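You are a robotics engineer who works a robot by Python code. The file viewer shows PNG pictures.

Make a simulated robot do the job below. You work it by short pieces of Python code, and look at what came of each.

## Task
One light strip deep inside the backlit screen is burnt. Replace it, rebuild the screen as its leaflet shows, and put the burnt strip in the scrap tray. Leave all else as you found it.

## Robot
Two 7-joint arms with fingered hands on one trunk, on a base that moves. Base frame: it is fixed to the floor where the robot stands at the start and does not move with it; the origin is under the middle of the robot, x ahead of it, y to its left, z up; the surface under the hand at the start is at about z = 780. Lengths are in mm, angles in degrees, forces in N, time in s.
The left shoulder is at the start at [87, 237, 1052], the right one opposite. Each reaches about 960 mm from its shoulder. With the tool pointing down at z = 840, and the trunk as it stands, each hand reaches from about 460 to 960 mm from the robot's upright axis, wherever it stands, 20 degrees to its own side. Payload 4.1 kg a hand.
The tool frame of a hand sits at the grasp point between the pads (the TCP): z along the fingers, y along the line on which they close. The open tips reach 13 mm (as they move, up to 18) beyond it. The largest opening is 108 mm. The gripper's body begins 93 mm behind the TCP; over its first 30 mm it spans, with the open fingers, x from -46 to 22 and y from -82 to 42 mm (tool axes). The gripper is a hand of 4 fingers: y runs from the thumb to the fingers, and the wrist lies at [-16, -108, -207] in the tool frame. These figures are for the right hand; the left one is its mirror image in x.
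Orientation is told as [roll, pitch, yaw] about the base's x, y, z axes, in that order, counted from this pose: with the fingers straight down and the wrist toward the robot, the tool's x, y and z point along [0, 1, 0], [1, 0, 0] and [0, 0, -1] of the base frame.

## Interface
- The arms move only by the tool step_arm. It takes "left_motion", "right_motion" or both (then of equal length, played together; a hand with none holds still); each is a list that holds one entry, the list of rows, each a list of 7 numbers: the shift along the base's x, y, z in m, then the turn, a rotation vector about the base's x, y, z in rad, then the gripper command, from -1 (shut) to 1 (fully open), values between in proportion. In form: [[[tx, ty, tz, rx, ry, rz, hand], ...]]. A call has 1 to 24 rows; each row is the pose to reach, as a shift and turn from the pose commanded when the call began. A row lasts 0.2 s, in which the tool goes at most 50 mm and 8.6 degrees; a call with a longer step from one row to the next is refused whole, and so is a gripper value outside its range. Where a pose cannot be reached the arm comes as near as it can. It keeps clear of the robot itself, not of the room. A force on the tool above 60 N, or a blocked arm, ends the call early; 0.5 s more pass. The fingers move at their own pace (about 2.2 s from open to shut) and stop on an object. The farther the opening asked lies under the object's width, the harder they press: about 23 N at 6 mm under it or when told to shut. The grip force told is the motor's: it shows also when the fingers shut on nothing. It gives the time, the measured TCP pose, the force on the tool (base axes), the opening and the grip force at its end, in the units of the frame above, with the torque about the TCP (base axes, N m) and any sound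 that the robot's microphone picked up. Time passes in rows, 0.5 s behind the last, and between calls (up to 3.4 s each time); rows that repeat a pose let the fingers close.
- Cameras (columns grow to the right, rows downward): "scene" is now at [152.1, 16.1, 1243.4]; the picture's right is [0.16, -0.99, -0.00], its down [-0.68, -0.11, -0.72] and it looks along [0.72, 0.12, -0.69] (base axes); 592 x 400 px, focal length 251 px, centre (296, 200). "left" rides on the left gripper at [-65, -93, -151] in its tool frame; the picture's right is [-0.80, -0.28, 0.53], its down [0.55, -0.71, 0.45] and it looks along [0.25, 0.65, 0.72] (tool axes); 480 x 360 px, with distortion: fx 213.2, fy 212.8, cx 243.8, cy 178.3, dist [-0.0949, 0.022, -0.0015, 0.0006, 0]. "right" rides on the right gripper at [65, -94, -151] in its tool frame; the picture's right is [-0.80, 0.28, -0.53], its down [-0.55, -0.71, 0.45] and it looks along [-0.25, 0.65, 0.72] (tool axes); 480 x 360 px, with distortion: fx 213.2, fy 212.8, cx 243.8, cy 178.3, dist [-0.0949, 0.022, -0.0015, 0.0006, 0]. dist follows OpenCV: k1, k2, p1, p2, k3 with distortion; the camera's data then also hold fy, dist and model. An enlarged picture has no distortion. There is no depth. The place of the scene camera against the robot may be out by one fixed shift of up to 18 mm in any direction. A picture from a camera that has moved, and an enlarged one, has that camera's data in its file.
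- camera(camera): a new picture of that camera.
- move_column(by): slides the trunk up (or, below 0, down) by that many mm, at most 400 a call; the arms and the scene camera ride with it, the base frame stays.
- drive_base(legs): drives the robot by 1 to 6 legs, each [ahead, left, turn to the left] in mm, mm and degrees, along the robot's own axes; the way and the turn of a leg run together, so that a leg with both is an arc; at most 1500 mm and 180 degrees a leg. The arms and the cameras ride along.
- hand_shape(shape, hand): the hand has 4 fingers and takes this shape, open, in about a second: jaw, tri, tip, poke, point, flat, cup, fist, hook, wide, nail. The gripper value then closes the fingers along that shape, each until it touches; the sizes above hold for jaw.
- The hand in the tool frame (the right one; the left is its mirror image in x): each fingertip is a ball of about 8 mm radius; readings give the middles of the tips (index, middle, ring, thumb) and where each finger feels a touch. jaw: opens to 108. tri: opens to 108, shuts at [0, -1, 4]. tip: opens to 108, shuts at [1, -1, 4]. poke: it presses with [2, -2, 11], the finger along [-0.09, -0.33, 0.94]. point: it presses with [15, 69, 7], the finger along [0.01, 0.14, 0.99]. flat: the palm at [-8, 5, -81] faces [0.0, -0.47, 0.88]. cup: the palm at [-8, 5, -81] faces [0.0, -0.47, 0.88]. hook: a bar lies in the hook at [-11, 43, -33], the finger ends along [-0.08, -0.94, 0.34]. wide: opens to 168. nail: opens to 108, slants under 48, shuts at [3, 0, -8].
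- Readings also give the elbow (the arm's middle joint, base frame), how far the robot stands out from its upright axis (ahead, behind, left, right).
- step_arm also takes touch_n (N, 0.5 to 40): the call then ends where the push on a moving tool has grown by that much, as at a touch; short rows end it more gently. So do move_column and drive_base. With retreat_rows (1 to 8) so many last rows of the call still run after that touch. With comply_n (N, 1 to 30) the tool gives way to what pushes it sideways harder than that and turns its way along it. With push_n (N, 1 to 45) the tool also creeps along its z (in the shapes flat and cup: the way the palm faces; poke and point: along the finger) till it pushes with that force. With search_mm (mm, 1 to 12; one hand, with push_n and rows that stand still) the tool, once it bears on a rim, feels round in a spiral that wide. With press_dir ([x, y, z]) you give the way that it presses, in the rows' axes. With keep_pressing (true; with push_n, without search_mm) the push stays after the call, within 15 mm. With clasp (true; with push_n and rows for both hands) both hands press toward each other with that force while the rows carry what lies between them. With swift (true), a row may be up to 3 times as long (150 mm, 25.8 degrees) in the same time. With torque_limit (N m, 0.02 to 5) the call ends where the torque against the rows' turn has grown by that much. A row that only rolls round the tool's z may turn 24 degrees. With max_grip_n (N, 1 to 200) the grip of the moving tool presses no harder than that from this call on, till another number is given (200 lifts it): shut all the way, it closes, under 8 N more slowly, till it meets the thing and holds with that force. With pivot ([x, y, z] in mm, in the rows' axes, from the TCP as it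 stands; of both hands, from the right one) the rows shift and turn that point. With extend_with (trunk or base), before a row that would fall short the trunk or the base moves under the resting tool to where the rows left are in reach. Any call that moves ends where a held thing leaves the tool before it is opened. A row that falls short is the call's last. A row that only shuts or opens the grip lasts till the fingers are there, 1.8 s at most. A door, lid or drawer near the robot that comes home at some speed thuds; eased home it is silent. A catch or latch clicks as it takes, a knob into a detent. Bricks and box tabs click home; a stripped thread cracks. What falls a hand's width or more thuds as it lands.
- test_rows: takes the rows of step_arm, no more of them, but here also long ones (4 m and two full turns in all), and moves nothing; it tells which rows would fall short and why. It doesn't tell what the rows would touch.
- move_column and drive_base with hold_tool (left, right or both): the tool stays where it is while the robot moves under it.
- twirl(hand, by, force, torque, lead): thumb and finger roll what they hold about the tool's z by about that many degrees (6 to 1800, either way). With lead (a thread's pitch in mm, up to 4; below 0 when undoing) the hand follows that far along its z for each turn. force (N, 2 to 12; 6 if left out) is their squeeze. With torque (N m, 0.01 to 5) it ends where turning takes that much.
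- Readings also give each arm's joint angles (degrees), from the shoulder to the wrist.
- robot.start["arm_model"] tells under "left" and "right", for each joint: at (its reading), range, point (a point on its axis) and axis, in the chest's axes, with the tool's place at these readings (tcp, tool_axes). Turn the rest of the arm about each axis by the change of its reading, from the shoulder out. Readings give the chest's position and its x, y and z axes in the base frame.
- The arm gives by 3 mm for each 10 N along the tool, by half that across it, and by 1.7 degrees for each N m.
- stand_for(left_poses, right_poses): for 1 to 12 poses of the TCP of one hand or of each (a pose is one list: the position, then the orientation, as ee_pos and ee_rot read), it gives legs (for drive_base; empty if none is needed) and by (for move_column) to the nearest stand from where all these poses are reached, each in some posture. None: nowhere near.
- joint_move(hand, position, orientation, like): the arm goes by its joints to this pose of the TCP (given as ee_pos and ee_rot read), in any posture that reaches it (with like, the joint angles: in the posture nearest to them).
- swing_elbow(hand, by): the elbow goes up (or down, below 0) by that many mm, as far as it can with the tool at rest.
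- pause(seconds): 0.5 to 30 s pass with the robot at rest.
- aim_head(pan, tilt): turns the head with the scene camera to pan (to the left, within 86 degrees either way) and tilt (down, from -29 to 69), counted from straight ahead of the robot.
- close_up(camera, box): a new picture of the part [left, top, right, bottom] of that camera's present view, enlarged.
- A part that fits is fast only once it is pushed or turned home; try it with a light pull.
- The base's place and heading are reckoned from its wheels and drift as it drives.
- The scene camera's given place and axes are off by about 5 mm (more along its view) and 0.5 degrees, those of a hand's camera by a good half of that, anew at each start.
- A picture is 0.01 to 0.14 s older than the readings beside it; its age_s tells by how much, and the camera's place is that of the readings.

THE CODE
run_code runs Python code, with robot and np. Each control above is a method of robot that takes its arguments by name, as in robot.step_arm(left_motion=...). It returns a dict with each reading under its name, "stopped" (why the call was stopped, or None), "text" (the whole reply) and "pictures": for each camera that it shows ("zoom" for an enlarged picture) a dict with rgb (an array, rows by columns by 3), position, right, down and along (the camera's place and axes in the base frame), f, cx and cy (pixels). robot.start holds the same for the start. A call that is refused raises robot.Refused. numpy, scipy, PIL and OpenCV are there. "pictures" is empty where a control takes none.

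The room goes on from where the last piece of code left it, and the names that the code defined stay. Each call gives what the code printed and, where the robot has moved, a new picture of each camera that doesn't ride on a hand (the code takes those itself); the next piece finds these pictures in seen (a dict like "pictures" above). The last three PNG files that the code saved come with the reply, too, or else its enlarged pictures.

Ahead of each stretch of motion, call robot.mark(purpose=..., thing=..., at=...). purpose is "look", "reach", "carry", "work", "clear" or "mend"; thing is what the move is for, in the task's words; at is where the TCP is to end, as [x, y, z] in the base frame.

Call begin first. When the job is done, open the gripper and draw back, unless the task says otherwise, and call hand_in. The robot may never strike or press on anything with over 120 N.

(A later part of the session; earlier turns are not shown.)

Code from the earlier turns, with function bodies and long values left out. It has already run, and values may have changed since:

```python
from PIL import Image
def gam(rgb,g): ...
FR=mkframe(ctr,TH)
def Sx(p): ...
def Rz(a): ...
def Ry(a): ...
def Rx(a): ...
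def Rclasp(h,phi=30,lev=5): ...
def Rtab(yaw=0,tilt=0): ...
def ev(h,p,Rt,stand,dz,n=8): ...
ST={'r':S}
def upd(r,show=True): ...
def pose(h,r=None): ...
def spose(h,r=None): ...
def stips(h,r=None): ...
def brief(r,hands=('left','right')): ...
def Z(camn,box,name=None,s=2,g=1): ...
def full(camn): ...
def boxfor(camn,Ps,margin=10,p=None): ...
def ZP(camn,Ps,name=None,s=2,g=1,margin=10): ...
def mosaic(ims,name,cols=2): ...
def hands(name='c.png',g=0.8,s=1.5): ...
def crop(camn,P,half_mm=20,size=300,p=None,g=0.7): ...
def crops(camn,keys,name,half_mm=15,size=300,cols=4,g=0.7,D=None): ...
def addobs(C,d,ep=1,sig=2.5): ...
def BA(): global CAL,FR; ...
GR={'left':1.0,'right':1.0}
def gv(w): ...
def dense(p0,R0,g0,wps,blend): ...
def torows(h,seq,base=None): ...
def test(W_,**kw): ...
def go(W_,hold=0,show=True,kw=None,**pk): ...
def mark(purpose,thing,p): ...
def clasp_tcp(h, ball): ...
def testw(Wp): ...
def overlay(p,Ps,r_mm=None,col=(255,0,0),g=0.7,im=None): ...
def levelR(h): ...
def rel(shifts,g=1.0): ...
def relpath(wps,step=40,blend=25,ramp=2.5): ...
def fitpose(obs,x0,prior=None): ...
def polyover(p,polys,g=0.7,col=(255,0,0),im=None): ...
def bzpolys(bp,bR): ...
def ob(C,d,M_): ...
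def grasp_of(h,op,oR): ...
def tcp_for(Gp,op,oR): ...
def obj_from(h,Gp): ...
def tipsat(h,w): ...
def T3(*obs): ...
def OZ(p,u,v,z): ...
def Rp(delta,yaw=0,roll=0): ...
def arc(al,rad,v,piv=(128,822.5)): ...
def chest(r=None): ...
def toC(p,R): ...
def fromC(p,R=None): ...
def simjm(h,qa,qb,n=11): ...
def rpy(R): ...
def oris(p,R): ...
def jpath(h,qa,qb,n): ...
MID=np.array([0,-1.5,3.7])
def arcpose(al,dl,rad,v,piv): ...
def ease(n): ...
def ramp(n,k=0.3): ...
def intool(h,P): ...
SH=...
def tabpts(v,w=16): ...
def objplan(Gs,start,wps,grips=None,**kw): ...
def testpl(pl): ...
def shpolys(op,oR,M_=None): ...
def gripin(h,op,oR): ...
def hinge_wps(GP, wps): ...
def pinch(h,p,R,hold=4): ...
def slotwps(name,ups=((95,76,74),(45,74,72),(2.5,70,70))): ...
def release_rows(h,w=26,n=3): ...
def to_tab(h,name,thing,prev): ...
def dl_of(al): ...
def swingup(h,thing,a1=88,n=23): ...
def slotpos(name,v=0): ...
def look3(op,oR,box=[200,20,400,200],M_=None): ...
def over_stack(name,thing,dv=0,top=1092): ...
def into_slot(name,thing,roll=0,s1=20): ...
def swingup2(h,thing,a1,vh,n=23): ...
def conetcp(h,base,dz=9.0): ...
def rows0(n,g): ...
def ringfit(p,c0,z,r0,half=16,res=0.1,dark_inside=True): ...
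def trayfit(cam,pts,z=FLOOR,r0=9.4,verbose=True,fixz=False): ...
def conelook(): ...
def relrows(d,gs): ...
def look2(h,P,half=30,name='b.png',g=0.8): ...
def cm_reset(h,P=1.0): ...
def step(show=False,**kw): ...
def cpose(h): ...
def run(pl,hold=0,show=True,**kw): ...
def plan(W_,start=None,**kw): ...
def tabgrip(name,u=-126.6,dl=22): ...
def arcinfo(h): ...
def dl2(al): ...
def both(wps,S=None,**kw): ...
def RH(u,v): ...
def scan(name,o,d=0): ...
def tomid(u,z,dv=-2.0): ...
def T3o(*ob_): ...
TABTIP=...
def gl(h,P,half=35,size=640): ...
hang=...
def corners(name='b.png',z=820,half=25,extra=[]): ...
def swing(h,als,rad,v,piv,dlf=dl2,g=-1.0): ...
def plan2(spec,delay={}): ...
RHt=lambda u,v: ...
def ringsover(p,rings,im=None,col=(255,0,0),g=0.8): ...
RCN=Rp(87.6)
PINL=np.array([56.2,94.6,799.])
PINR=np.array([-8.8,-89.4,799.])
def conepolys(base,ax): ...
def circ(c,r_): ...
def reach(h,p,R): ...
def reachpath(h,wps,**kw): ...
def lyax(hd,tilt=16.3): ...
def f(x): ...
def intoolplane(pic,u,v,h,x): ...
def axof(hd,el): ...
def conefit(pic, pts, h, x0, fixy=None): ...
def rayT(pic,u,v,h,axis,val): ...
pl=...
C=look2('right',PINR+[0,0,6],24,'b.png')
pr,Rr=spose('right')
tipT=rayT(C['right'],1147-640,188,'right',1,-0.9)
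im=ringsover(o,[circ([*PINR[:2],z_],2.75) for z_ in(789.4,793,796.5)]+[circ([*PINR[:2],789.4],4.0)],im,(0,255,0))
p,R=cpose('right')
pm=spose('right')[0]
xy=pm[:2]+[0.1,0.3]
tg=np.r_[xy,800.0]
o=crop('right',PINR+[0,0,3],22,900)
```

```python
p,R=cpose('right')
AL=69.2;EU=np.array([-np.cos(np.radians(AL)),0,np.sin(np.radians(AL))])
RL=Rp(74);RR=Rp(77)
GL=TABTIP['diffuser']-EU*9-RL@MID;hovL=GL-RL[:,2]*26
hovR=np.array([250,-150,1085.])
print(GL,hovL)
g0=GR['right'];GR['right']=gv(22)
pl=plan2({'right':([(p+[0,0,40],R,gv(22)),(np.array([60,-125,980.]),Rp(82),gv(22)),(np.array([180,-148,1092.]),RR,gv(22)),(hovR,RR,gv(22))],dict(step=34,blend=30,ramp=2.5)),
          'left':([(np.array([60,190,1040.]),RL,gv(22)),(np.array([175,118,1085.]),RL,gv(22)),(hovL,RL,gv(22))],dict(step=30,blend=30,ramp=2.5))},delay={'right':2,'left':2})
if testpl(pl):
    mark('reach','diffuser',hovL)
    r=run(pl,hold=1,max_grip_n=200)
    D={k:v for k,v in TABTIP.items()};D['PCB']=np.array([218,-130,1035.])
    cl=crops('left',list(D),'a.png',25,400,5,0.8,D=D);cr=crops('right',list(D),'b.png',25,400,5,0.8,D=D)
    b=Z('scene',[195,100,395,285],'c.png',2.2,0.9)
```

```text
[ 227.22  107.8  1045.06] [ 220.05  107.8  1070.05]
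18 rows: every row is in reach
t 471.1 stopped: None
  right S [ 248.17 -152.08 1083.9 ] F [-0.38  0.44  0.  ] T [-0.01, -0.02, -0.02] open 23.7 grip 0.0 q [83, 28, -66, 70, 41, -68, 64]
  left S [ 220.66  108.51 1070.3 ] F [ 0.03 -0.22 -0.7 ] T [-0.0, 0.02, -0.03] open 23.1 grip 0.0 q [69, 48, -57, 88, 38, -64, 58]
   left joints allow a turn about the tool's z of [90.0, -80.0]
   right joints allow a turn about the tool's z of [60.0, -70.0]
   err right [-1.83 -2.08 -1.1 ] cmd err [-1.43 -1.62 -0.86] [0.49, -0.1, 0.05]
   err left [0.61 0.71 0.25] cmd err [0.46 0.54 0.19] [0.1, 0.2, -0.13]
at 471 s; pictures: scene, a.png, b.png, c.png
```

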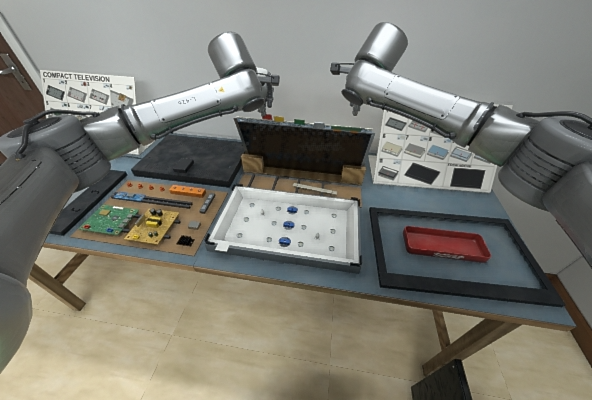

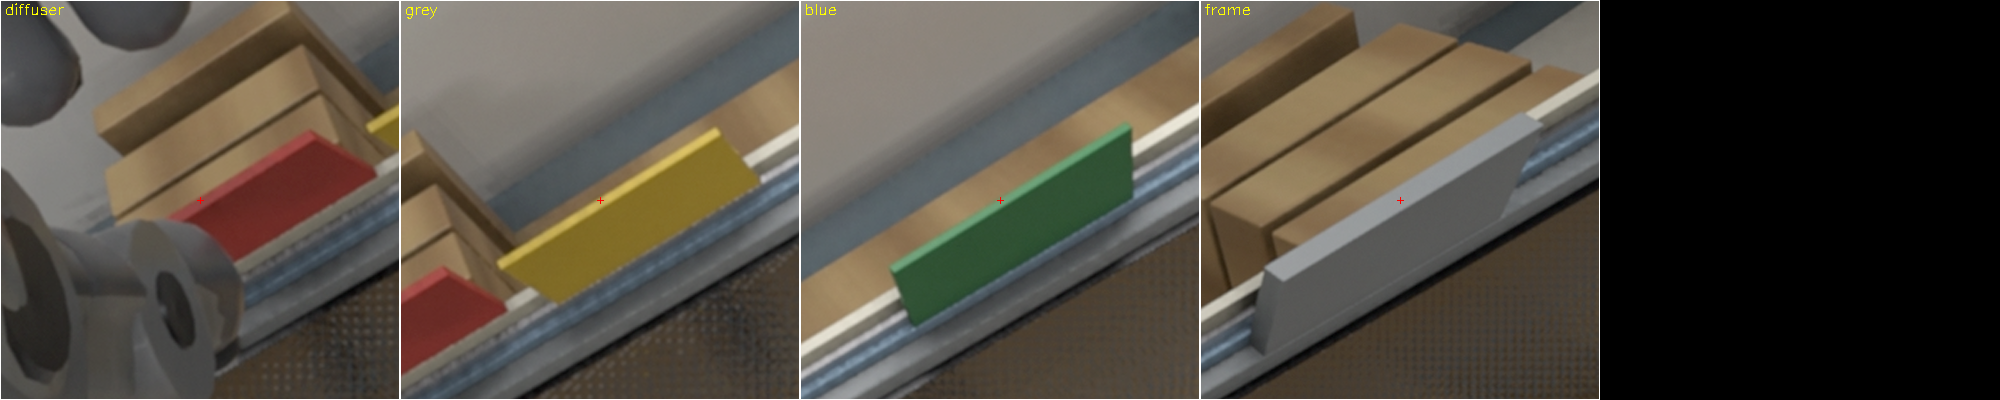

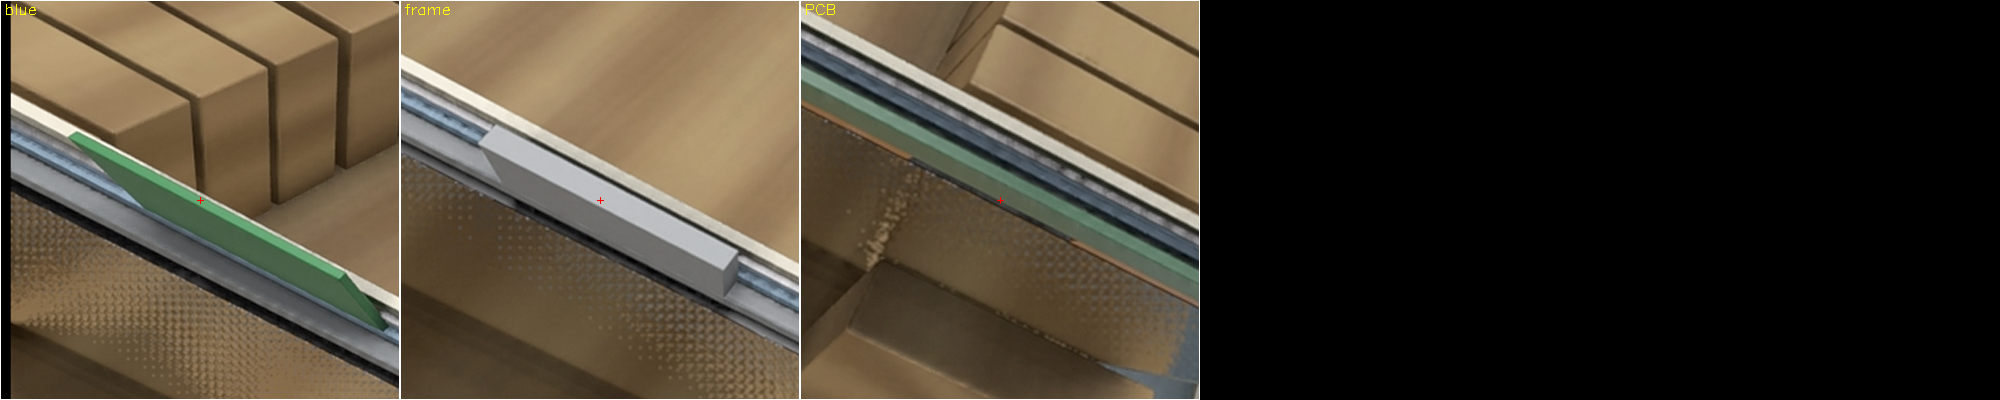

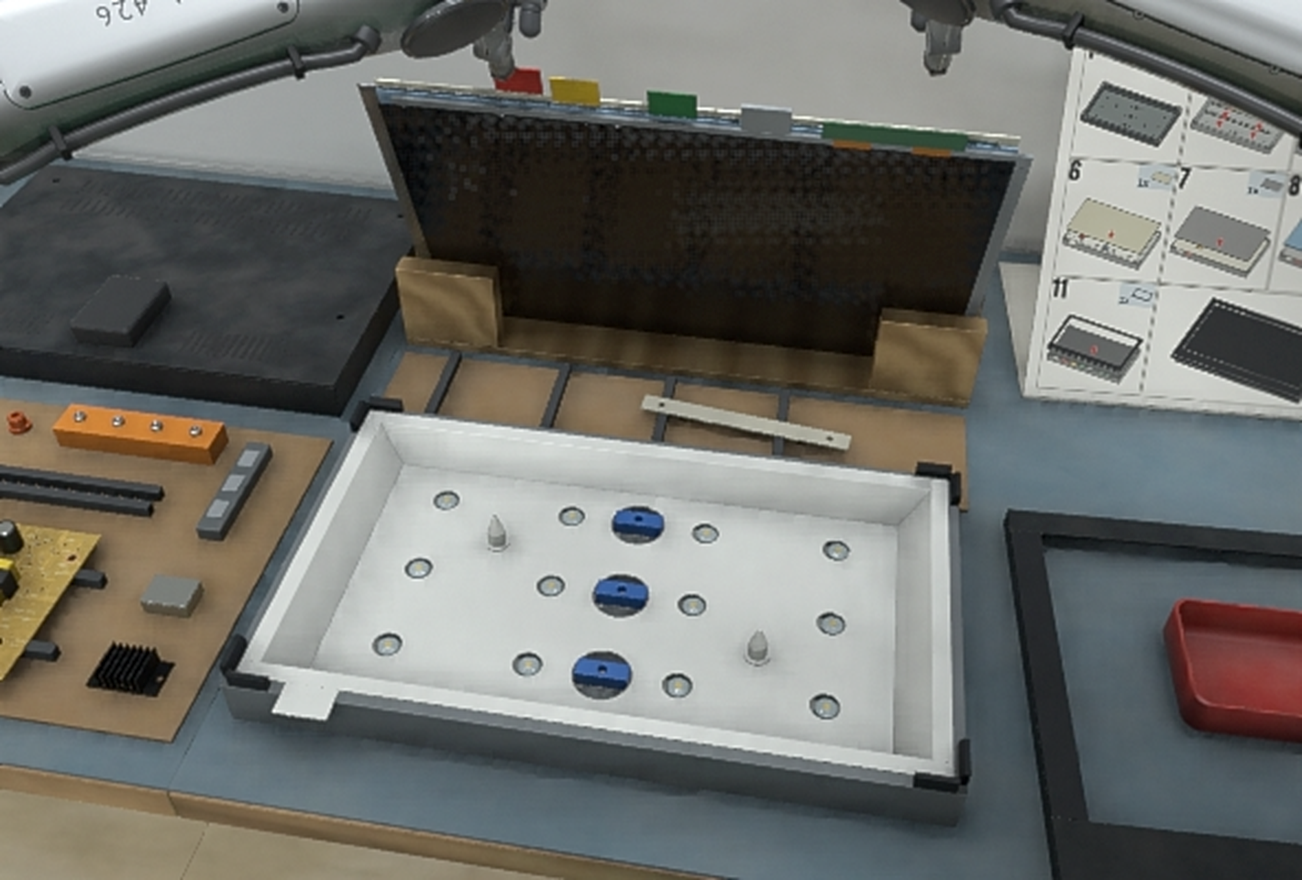

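```python
ims=[]
for P in(PINL,PINR):
    o=crop('scene',np.r_[P[:2],799],22,600);ims.append(ringsover(o,conepolys(np.r_[P[:2],789.4],[0,0,1])))
for P in([88.5,49.6],[23.5,-44.4]):
    o=crop('scene',np.r_[P,789.4],22,600);ims.append(ringsover(o,[circ([*P,789.4],9.4)]))
mosaic(ims,'a.png',2)
```

```text
at 471 s; pictures: a.png
```

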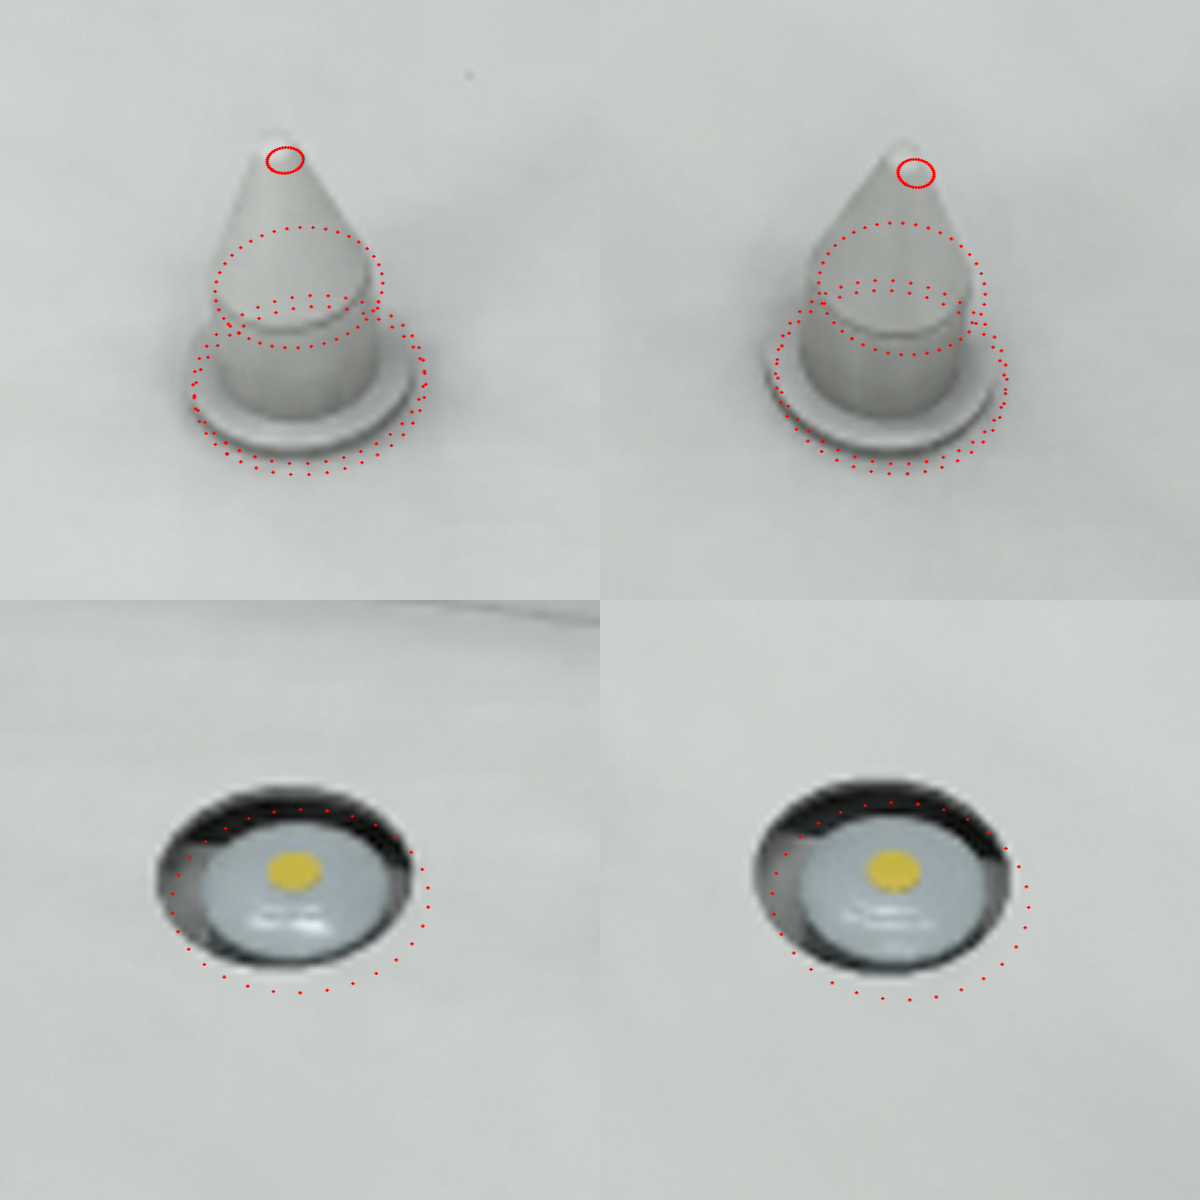

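```python
def pinch_tab(h,G,R,thing,op=16,force=200):
    mark('reach',thing,G)
    r=go({h:[(G,R,gv(op))]},step=12,hold=1)
    F=np.linalg.norm(r[h+'_force'])
    if r['stopped'] or F>3 or r.get(h+'_touch'): print('CHECK',F,r.get(h+'_touch'));return r
    r=step(False,**{h+'_motion':rows0(1,-1)},max_grip_n=force);brief(r,(h,));print(stips(h)[[0,1,3]])
    return r
r=pinch_tab('left',GL,RL,'diffuser',force=16)
m=spose('left')[0]+spose('left')[1]@MID;print(m)
mosaic([gl('left',m),gl('scene',m)],'b.png',2)
```

```text
t 472.7 stopped: None
  left S [ 228.15  108.62 1044.2 ] F [ 0.3   1.27 -0.1 ] T [0.01, -0.0, 0.02] open 15.4 grip 0.1 q [68, 48, -58, 86, 37, -62, 59]
   left joints allow a turn about the tool's z of [90.0, -80.0]
   err left [ 0.93  0.82 -0.86] cmd err [ 0.41  0.36 -0.38] [0.0, 0.1, -0.16]
t 473.8 stopped: None
  left S [ 227.9   108.49 1044.  ] F [0.02 1.04 0.4 ] T [-0.03, -0.01, -0.01] open 0.0 grip 15.6 q [68, 48, -58, 86, 37, -62, 59]
   left_mean force [-0.02, 0.17, 0.02]
   left_touch [[-9.9, 0.0, 5.2], [9.2, 0.0, 5.3], None, [-1.1, -1.7, 3.3]]
   right_mean force [-0.05, 0.06, 0.01]
   left joints allow a turn about the tool's z of [90.0, -80.0]
[[ 234.46   98.47 1040.57]
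 [ 234.08  116.87 1041.39]
 [ 221.18  107.81 1038.03]]
[ 227.47  108.49 1040.03]
at 474 s; pictures: scene, b.png
```

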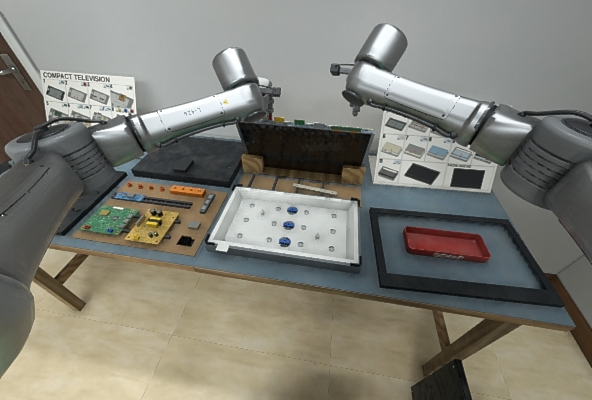

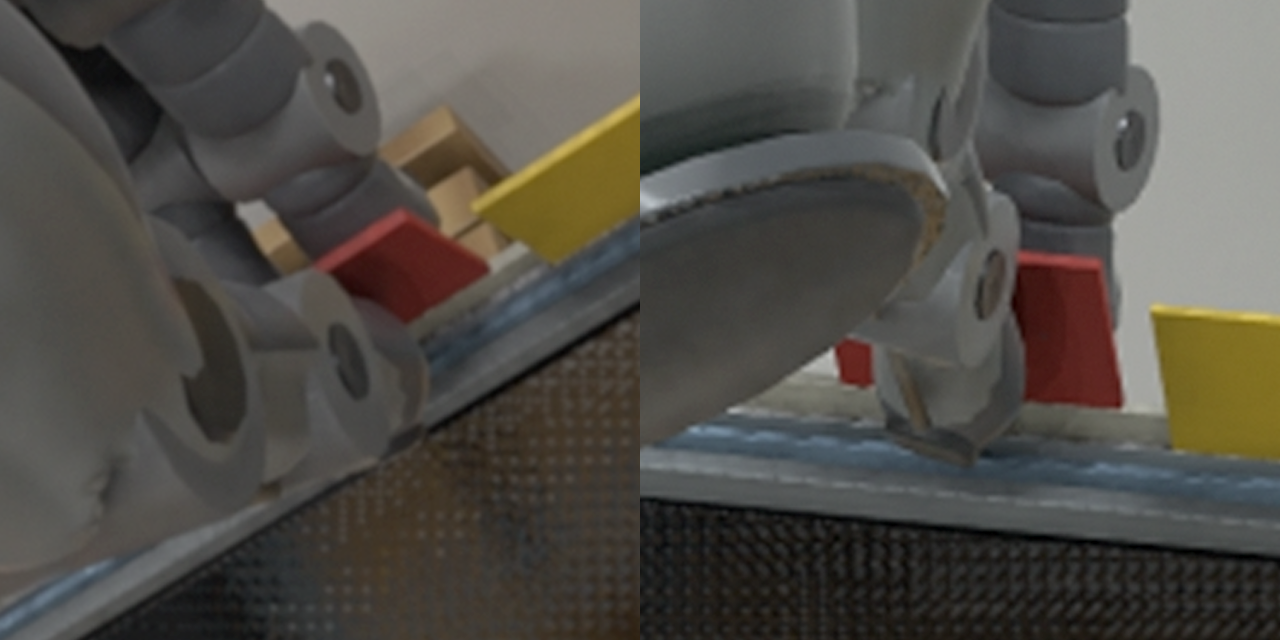

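```python
PD=(311.6,805.6)
p,R=cpose('left');m=p+R@MID;rad=np.hypot(m[0]-PD[0],m[2]-PD[1]);a0=np.degrees(np.arctan2(m[2]-PD[1],PD[0]-m[0]));print(rad,a0)
RL=Rp(76)
wl=[(*arcpose(a,np.interp(a,[a0,81],[74,76]),rad,m[1],PD),-1.0) for a in np.linspace(a0+2,81,5)]
GRt=arc(81,226.5,-150,PD)-RR@MID;hovR=GRt-RR[:,2]*38
pl=plan2({'left':(wl,dict(step=9,blend=3,ramp=2)),'right':([(hovR,RR,gv(20))],dict(step=9,ramp=2))})
if testpl(pl):
    mark('work','diffuser',pl['left'][-1][0])
    r=run(pl,hold=1)
    m=spose('left')[0]+spose('left')[1]@MID;al=np.degrees(np.arctan2(m[2]-PD[1],PD[0]-m[0]))
    oR=Ry(al);op=m-oR@np.array([-251.5,108.2,0]);print(al,op)
    b,l,rr=look3(op,oR,[200,70,400,200])
    print(testw({'right':[(GRt,RR,0)]})['text'][:80])
```

```text
249.5702482550484 70.2547734893414
8 rows: every row is in reach
t 476.9 stopped: None
  left S [ 273.89  107.75 1056.5 ] F [-0.54  0.6  -0.2 ] T [-0.05, 0.01, -0.02] open 0.0 grip 15.5 q [73, 42, -59, 71, 42, -58, 51]
  right S [ 269.62 -150.06 1068.5 ] F [-0.06 -0.19  0.3 ] T [-0.02, -0.02, 0.0] open 19.1 grip 0.0 q [84, 25, -68, 62, 42, -64, 62]
   left_touch [[-9.1, -0.5, 4.2], [7.9, -1.1, 3.0], None, [-1.3, -2.6, 4.3]]
   left joints allow a turn about the tool's z of [60.0, -70.0]
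   right joints allow a turn about the tool's z of [40.0, -60.0]
   err left [ 0.77 -0.51  0.45] cmd err [ 0.21 -0.14  0.12] [0.1, -0.3, 0.17]
   err right [ 1.37 -0.06 -1.78] cmd err [ 0.61 -0.03 -0.8 ] [-0.29, -0.1, -0.53]
81.19537799579145 [311.85  -0.44 804.01]
every row is in reach
right fingertips at the last pose, as now bent (base frame): [[944.0, 47.0, 1035.0], [950.0, 29.0, 1034.0], [919.0, 0.0, 1091.0], [913.0, 25.0, 1028.0]]
every row is in reach
right fingertips at the last pose, as now bent (base frame
at 477 s; pictures: scene, a.png, b.png
```

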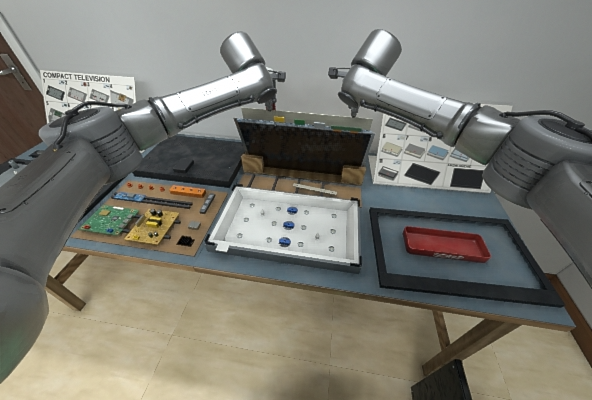

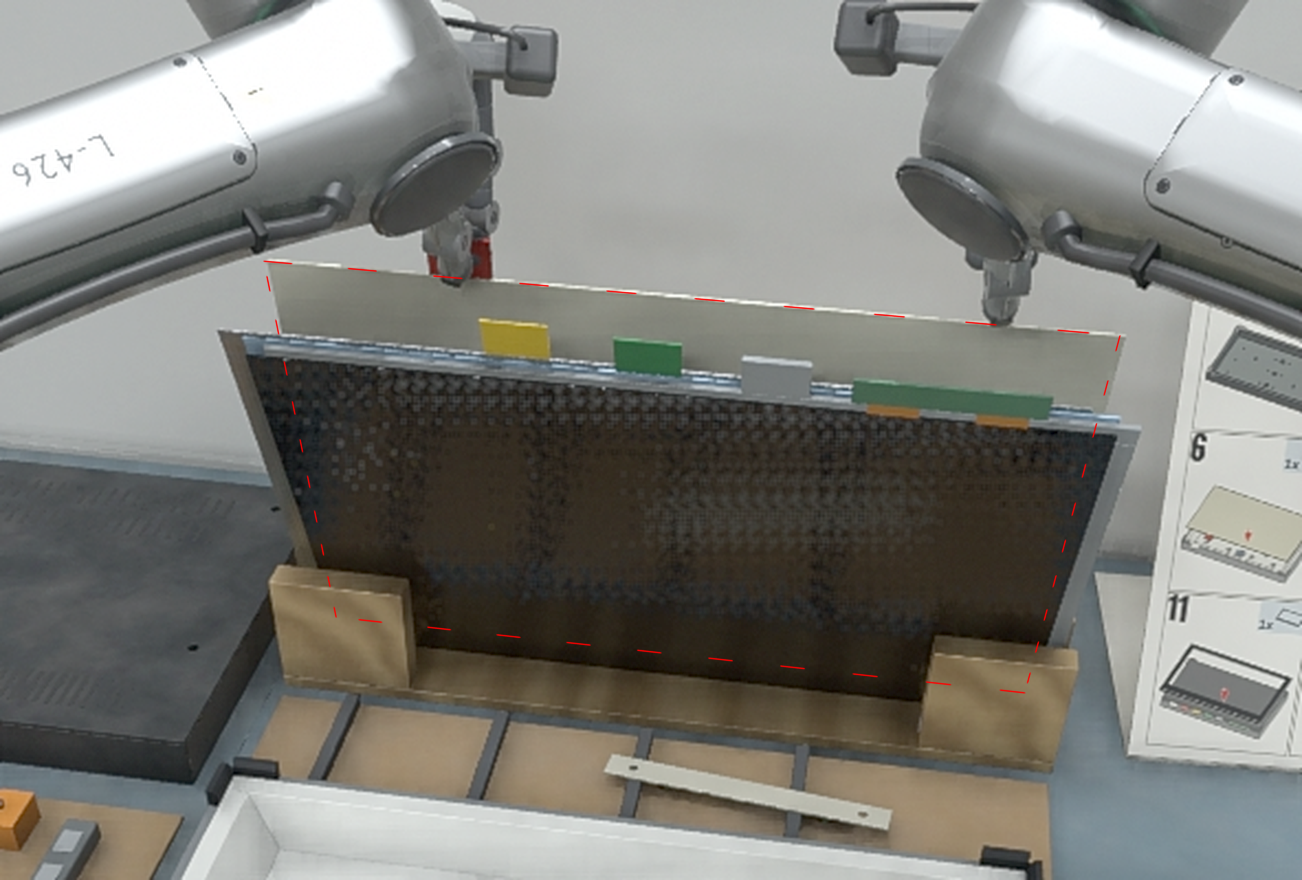

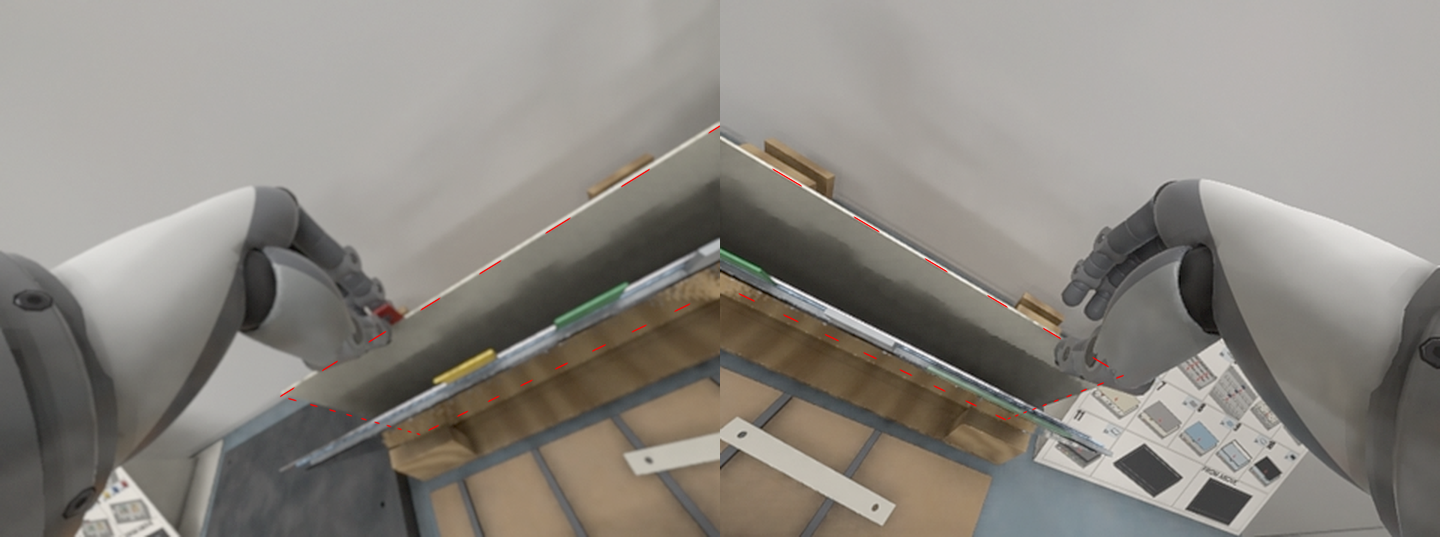

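```python
op=op+[0,-1.5,0]
GRt=op+oR@np.array([-228.5,0,0]);GRt[1]=-150;GRt=GRt-RR@MID
r=pinch_tab('right',GRt,RR,'diffuser',force=16)
GP={h:gripin(h,op,oR) for h in('left','right')};print(GP)
S0={h:cpose(h) for h in('left','right')}
pl=both([(2,0,20),(10,0,70),(6,0,150),(-14,0,235),(-42,0,275),(-110,0,272)],step=24,blend=25,ramp=3);testpl(pl)
```

```text
t 478.6 stopped: None
  right S [ 276.92 -149.26 1034.1 ] F [ 0.5   0.26 -0.2 ] T [0.01, 0.02, -0.02] open 15.2 grip 0.1 q [82, 23, -68, 58, 40, -60, 62]
   left_touch [[-9.1, -1.0, 4.0], [9.9, 0.1, 4.3], None, [-1.1, -1.8, 4.3]]
   right joints allow a turn about the tool's z of [40.0, -50.0]
   err right [-0.58  0.74  0.34] cmd err [-0.19  0.24  0.11] [-0.19, -0.1, 0.1]
t 479.7 stopped: None
  right S [ 277.63 -150.65 1033.2 ] F [-0.16 -0.16  0.1 ] T [-0.02, -0.04, 0.0] open 0.8 grip 15.6 q [82, 23, -68, 58, 40, -60, 62]
   left_mean force [-0.06, 0.22, -0.77]
   left_touch [[-9.5, -0.2, 3.9], [9.4, 0.1, 4.3], None, [-1.2, -2.8, 4.3]]
   right_mean force [-0.13, -0.11, 0.0]
   right_touch [[9.2, -0.9, 3.1], [-10.2, -0.9, 3.4], None, [0.6, -1.7, 3.3]]
   right joints allow a turn about the tool's z of [40.0, -50.0]
[[ 282.98 -140.94 1030.81]
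 [ 284.23 -160.84 1030.96]
 [ 269.4  -149.47 1029.25]]
{'left': array([-251.24,  109.67,    0.38]), 'right': array([-227.93, -148.72,    0.04])}
18 rows: every row is in reach
at 480 s; pictures: scene
```

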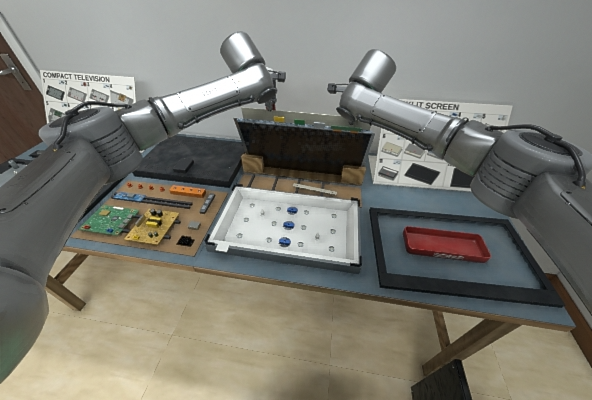

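```python
dv=2.5-op[1];du=116-273.5
pl=both([(2,0,20),(10,0,70),(6,0,150),(-14,0,235),(-45,dv/3,275),(-125,dv,272),(du,dv,190),(du,dv,38)],step=28,blend=30,ramp=3.5)
if testpl(pl):
    mark('carry','diffuser',pl['left'][-1][0])
    r=run(pl,hold=2)
    op,oR=hang(87,GP);print(op)
    b,l,rr=look3(op,oR,[190,90,390,260])
```

```text
25 rows: every row is in reach
t 486.8 stopped: None
  left S [ 113.66  113.25 1096.4 ] F [-0.01  3.89 -0.6 ] T [0.0, 0.0, -0.01] open 0.0 grip 16.0 q [67, 60, -55, 112, 42, -76, 68]
  right S [ 117.77 -144.95 1072.4 ] F [ 0.04 -3.79 -0.7 ] T [0.0, 0.0, -0.03] open 0.1 grip 15.9 q [79, 39, -68, 103, 37, -83, 81]
   left_mean force [-1.13, 2.88, -0.87]
   left_touch [[-11.1, -1.1, 3.6], [6.9, -0.8, 2.7], None, [-1.1, -2.5, 3.9]]
   right_mean force [1.0, -3.11, -1.08]
   right_touch [[9.5, -1.1, 3.1], [-8.5, -1.6, 2.7], None, [1.4, -2.0, 2.6]]
   left joints allow a turn about the tool's z of [220.0, -110.0]
   right joints allow a turn about the tool's z of [130.0, -150.0]
   err left [-2.17  0.69  2.23] cmd err [-2.16  1.07  0.45] [-0.1, 0.3, 0.08]
   err right [-2.12  0.6   0.7 ] cmd err [-0.8   0.46  1.  ] [0.19, 0.1, 0.24]
[126.25   3.58 841.55]
at 487 s; pictures: scene, a.png, b.png
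```

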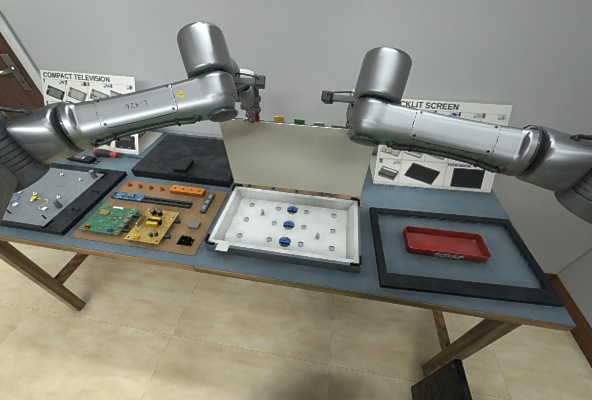

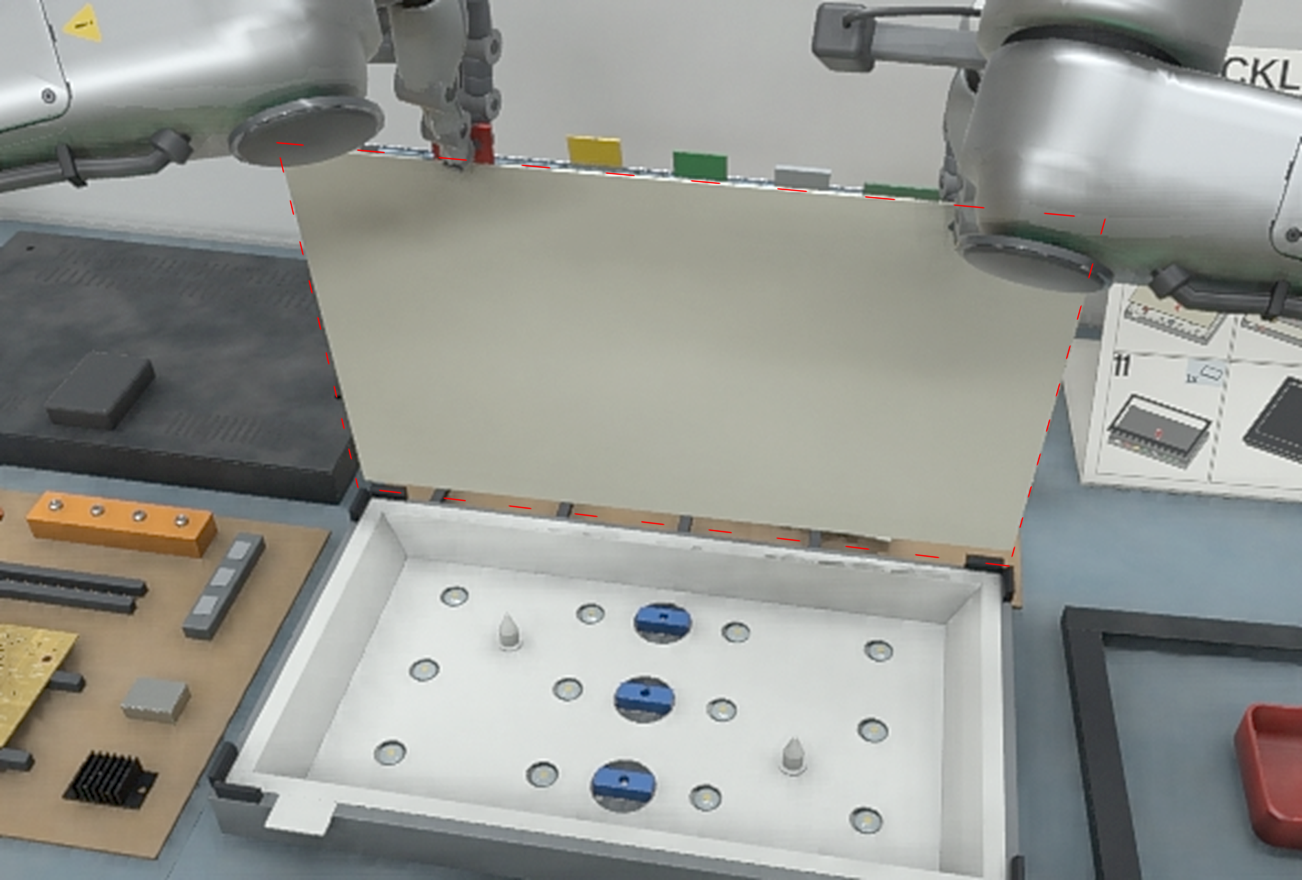

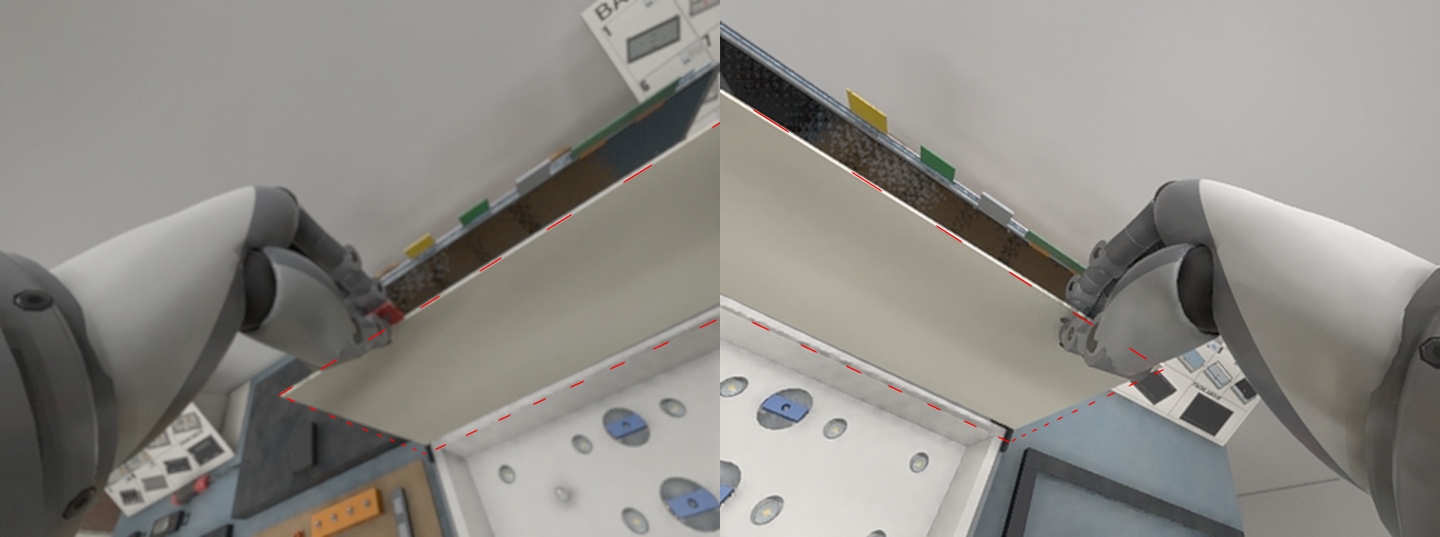

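```python
def brk(s): return [[120,2.5+s*208.5,825],[144.2,2.5+s*208.5,825],[144.2,2.5+s*185,825]]
def lowcorners(op,oR,half=25,cams=(('scene','BL'),('scene','BR'),('left','BL'),('right','BR'))):
    out={};ims=[]
    for i,(cam,k) in enumerate(cams):
        P=op+oR@SH[k];o=crop(cam,P-[0,0,6],half,600)
        if o is None: ims.append(np.zeros((600,600,3),np.uint8));continue
        o['off']=((i%2)*600,(i//2)*600);out[cam+k]=o
        im=overlay(o,[P],g=0.7);im=polyover(o,[brk(1 if k=='BL' else -1)],im=im,col=(0,255,0));ims.append(im)
    mosaic(ims,'b.png',2);return out
op,oR=hang(82.5,GP);print(op)
LC=lowcorners(op,oR)
```

```text
[145.89   3.58 843.36]
at 487 s; pictures: b.png
```

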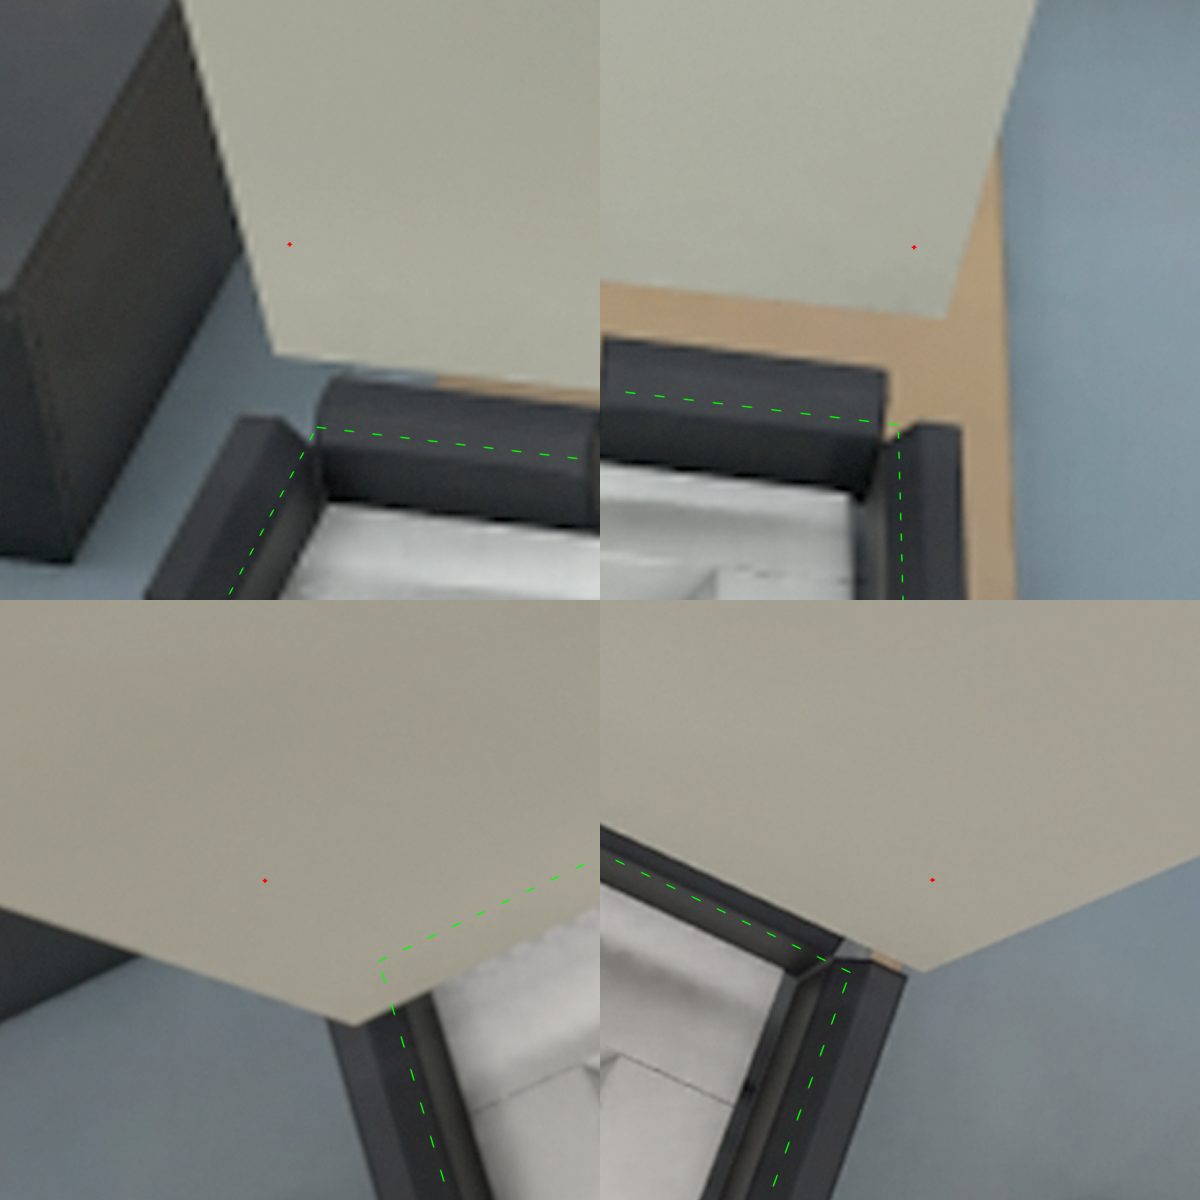

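```python
BL,e1=T3o((LC['sceneBL'],274,354),(LC['leftBL'],355,1027));BR,e2=T3o((LC['sceneBR'],944,318),(LC['rightBR'],925,973));print(BL,e1,BR,e2)
# same cameras on the bracket corners, as a bias check
print('bracket L',T3o((LC['sceneBL'],328,502),(LC['leftBL'],0,0))[0] if 0 else '', OZ(LC['sceneBL'],328,502,816),OZ(LC['sceneBR'],853-600,494,816),OZ(LC['rightBR'],786-600,972-600,816))
for k,P in(('BL',BL),('BR',BR)): print(k,OZ(LC['scene'+k],*({'BL':(274,354),'BR':(344,318)}[k]),842),OZ(LC[{'BL':'leftBL','BR':'rightBR'}[k]],*({'BL':(355,427),'BR':(325,373)}[k]),842))
```

```text
[133.88 208.08 841.63] [0.4, 0.4] [ 140.28 -206.8   840.92] [0.1, 0.1]
bracket L  [144.91 211.6  816.  ] [ 144.78 -203.94  816.  ] [ 145.58 -203.57  816.  ]
BL [133.55 208.31 842.  ] [133.75 207.51 842.  ]
BR [ 139.02 -206.51  842.  ] [ 139.87 -206.48  842.  ]
at 487 s; pictures: none, as the robot has not moved
```

```python
def setdown(BL,BR,zseat,hands=('left','right'),bias=(0.6,0.4),extra=1.0):
    S={h:cpose(h) for h in hands};Wp={}
    vc=(BL[1]+BR[1])/2-bias[1];dv=2.5-vc
    for h in hands:
        m=spose(h)[0];k=(m[1]-BR[1])/(BL[1]-BR[1]);e=BR+(BL-BR)*k;e[0]-=bias[0]
        F=np.array(ST['r'].get(h+'_mean force',ST['r'][h+'_force']))@FR['R']
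        base=m.copy();R=S[h][1]
        d0=np.array([140.0-e[0],dv,min(0,829-e[2])]);d1=np.array([140.8-e[0],dv,zseat+3-e[2]]);d2=np.array([144.2+extra-e[0],dv,zseat-e[2]])
        Wp[h]=[(base+d,R,-1.0) for d in(d0,d1,d2)];print(h,d0,d1,d2)
    return Wp
Wp=setdown(BL,BR,816.2)
mark('carry','diffuser',Wp['left'][-1][0])
r=go(Wp,step=5,blend=3,hold=2)
def corners4(name='b.png',z=820,half=22):
    ims=[]
    for cam,s in (('scene',1),('scene',-1),('left',1),('right',-1)):
        o=crop(cam,np.array([140,2.5+s*205,z]),half,600);ims.append(gam(o['rgb'],0.7) if o is not None else np.zeros((600,600,3),np.uint8))
    mosaic(ims,name,2)
corners4()
```

```text
left [  5.26   2.26 -12.47] [  6.06   2.26 -22.27] [ 10.46   2.26 -25.27]
right [  1.27   2.26 -12.03] [  2.07   2.26 -21.83] [  6.47   2.26 -24.83]
t 489.9 stopped: None
  left S [ 124.91  113.62 1070.9 ] F [ 0.71  1.87 -0.5 ] T [0.01, 0.09, -0.08] open 0.0 grip 15.9 q [65, 58, -56, 110, 39, -73, 67]
  right S [ 126.02 -144.45 1047.3 ] F [-0.29 -2.22 -2.  ] T [-0.03, -0.01, 0.0] open 0.4 grip 16.1 q [77, 38, -69, 101, 35, -81, 81]
   left_mean force [-0.75, 1.8, -0.39]
   left_touch [[-8.3, -1.0, 3.8], [5.9, -0.8, 3.4], None, [-1.0, -3.8, 4.7]]
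   right_mean force [0.48, -1.14, -1.07]
   right_touch [[8.9, -0.5, 3.2], [-10.2, -1.1, 2.4], None, [1.6, -1.4, 3.2]]
   left joints allow a turn about the tool's z of [210.0, -120.0]
   right joints allow a turn about the tool's z of [120.0, -140.0]
   err left [ 0.8  -1.89 -0.23] cmd err [ 0.34 -0.82 -0.1 ] [0.0, -0.1, -0.1]
   err right [ 1.78 -1.76 -0.27] cmd err [ 0.28 -0.28 -0.04] [0.1, 0.1, 0.02]
at 490 s; pictures: scene, b.png
```

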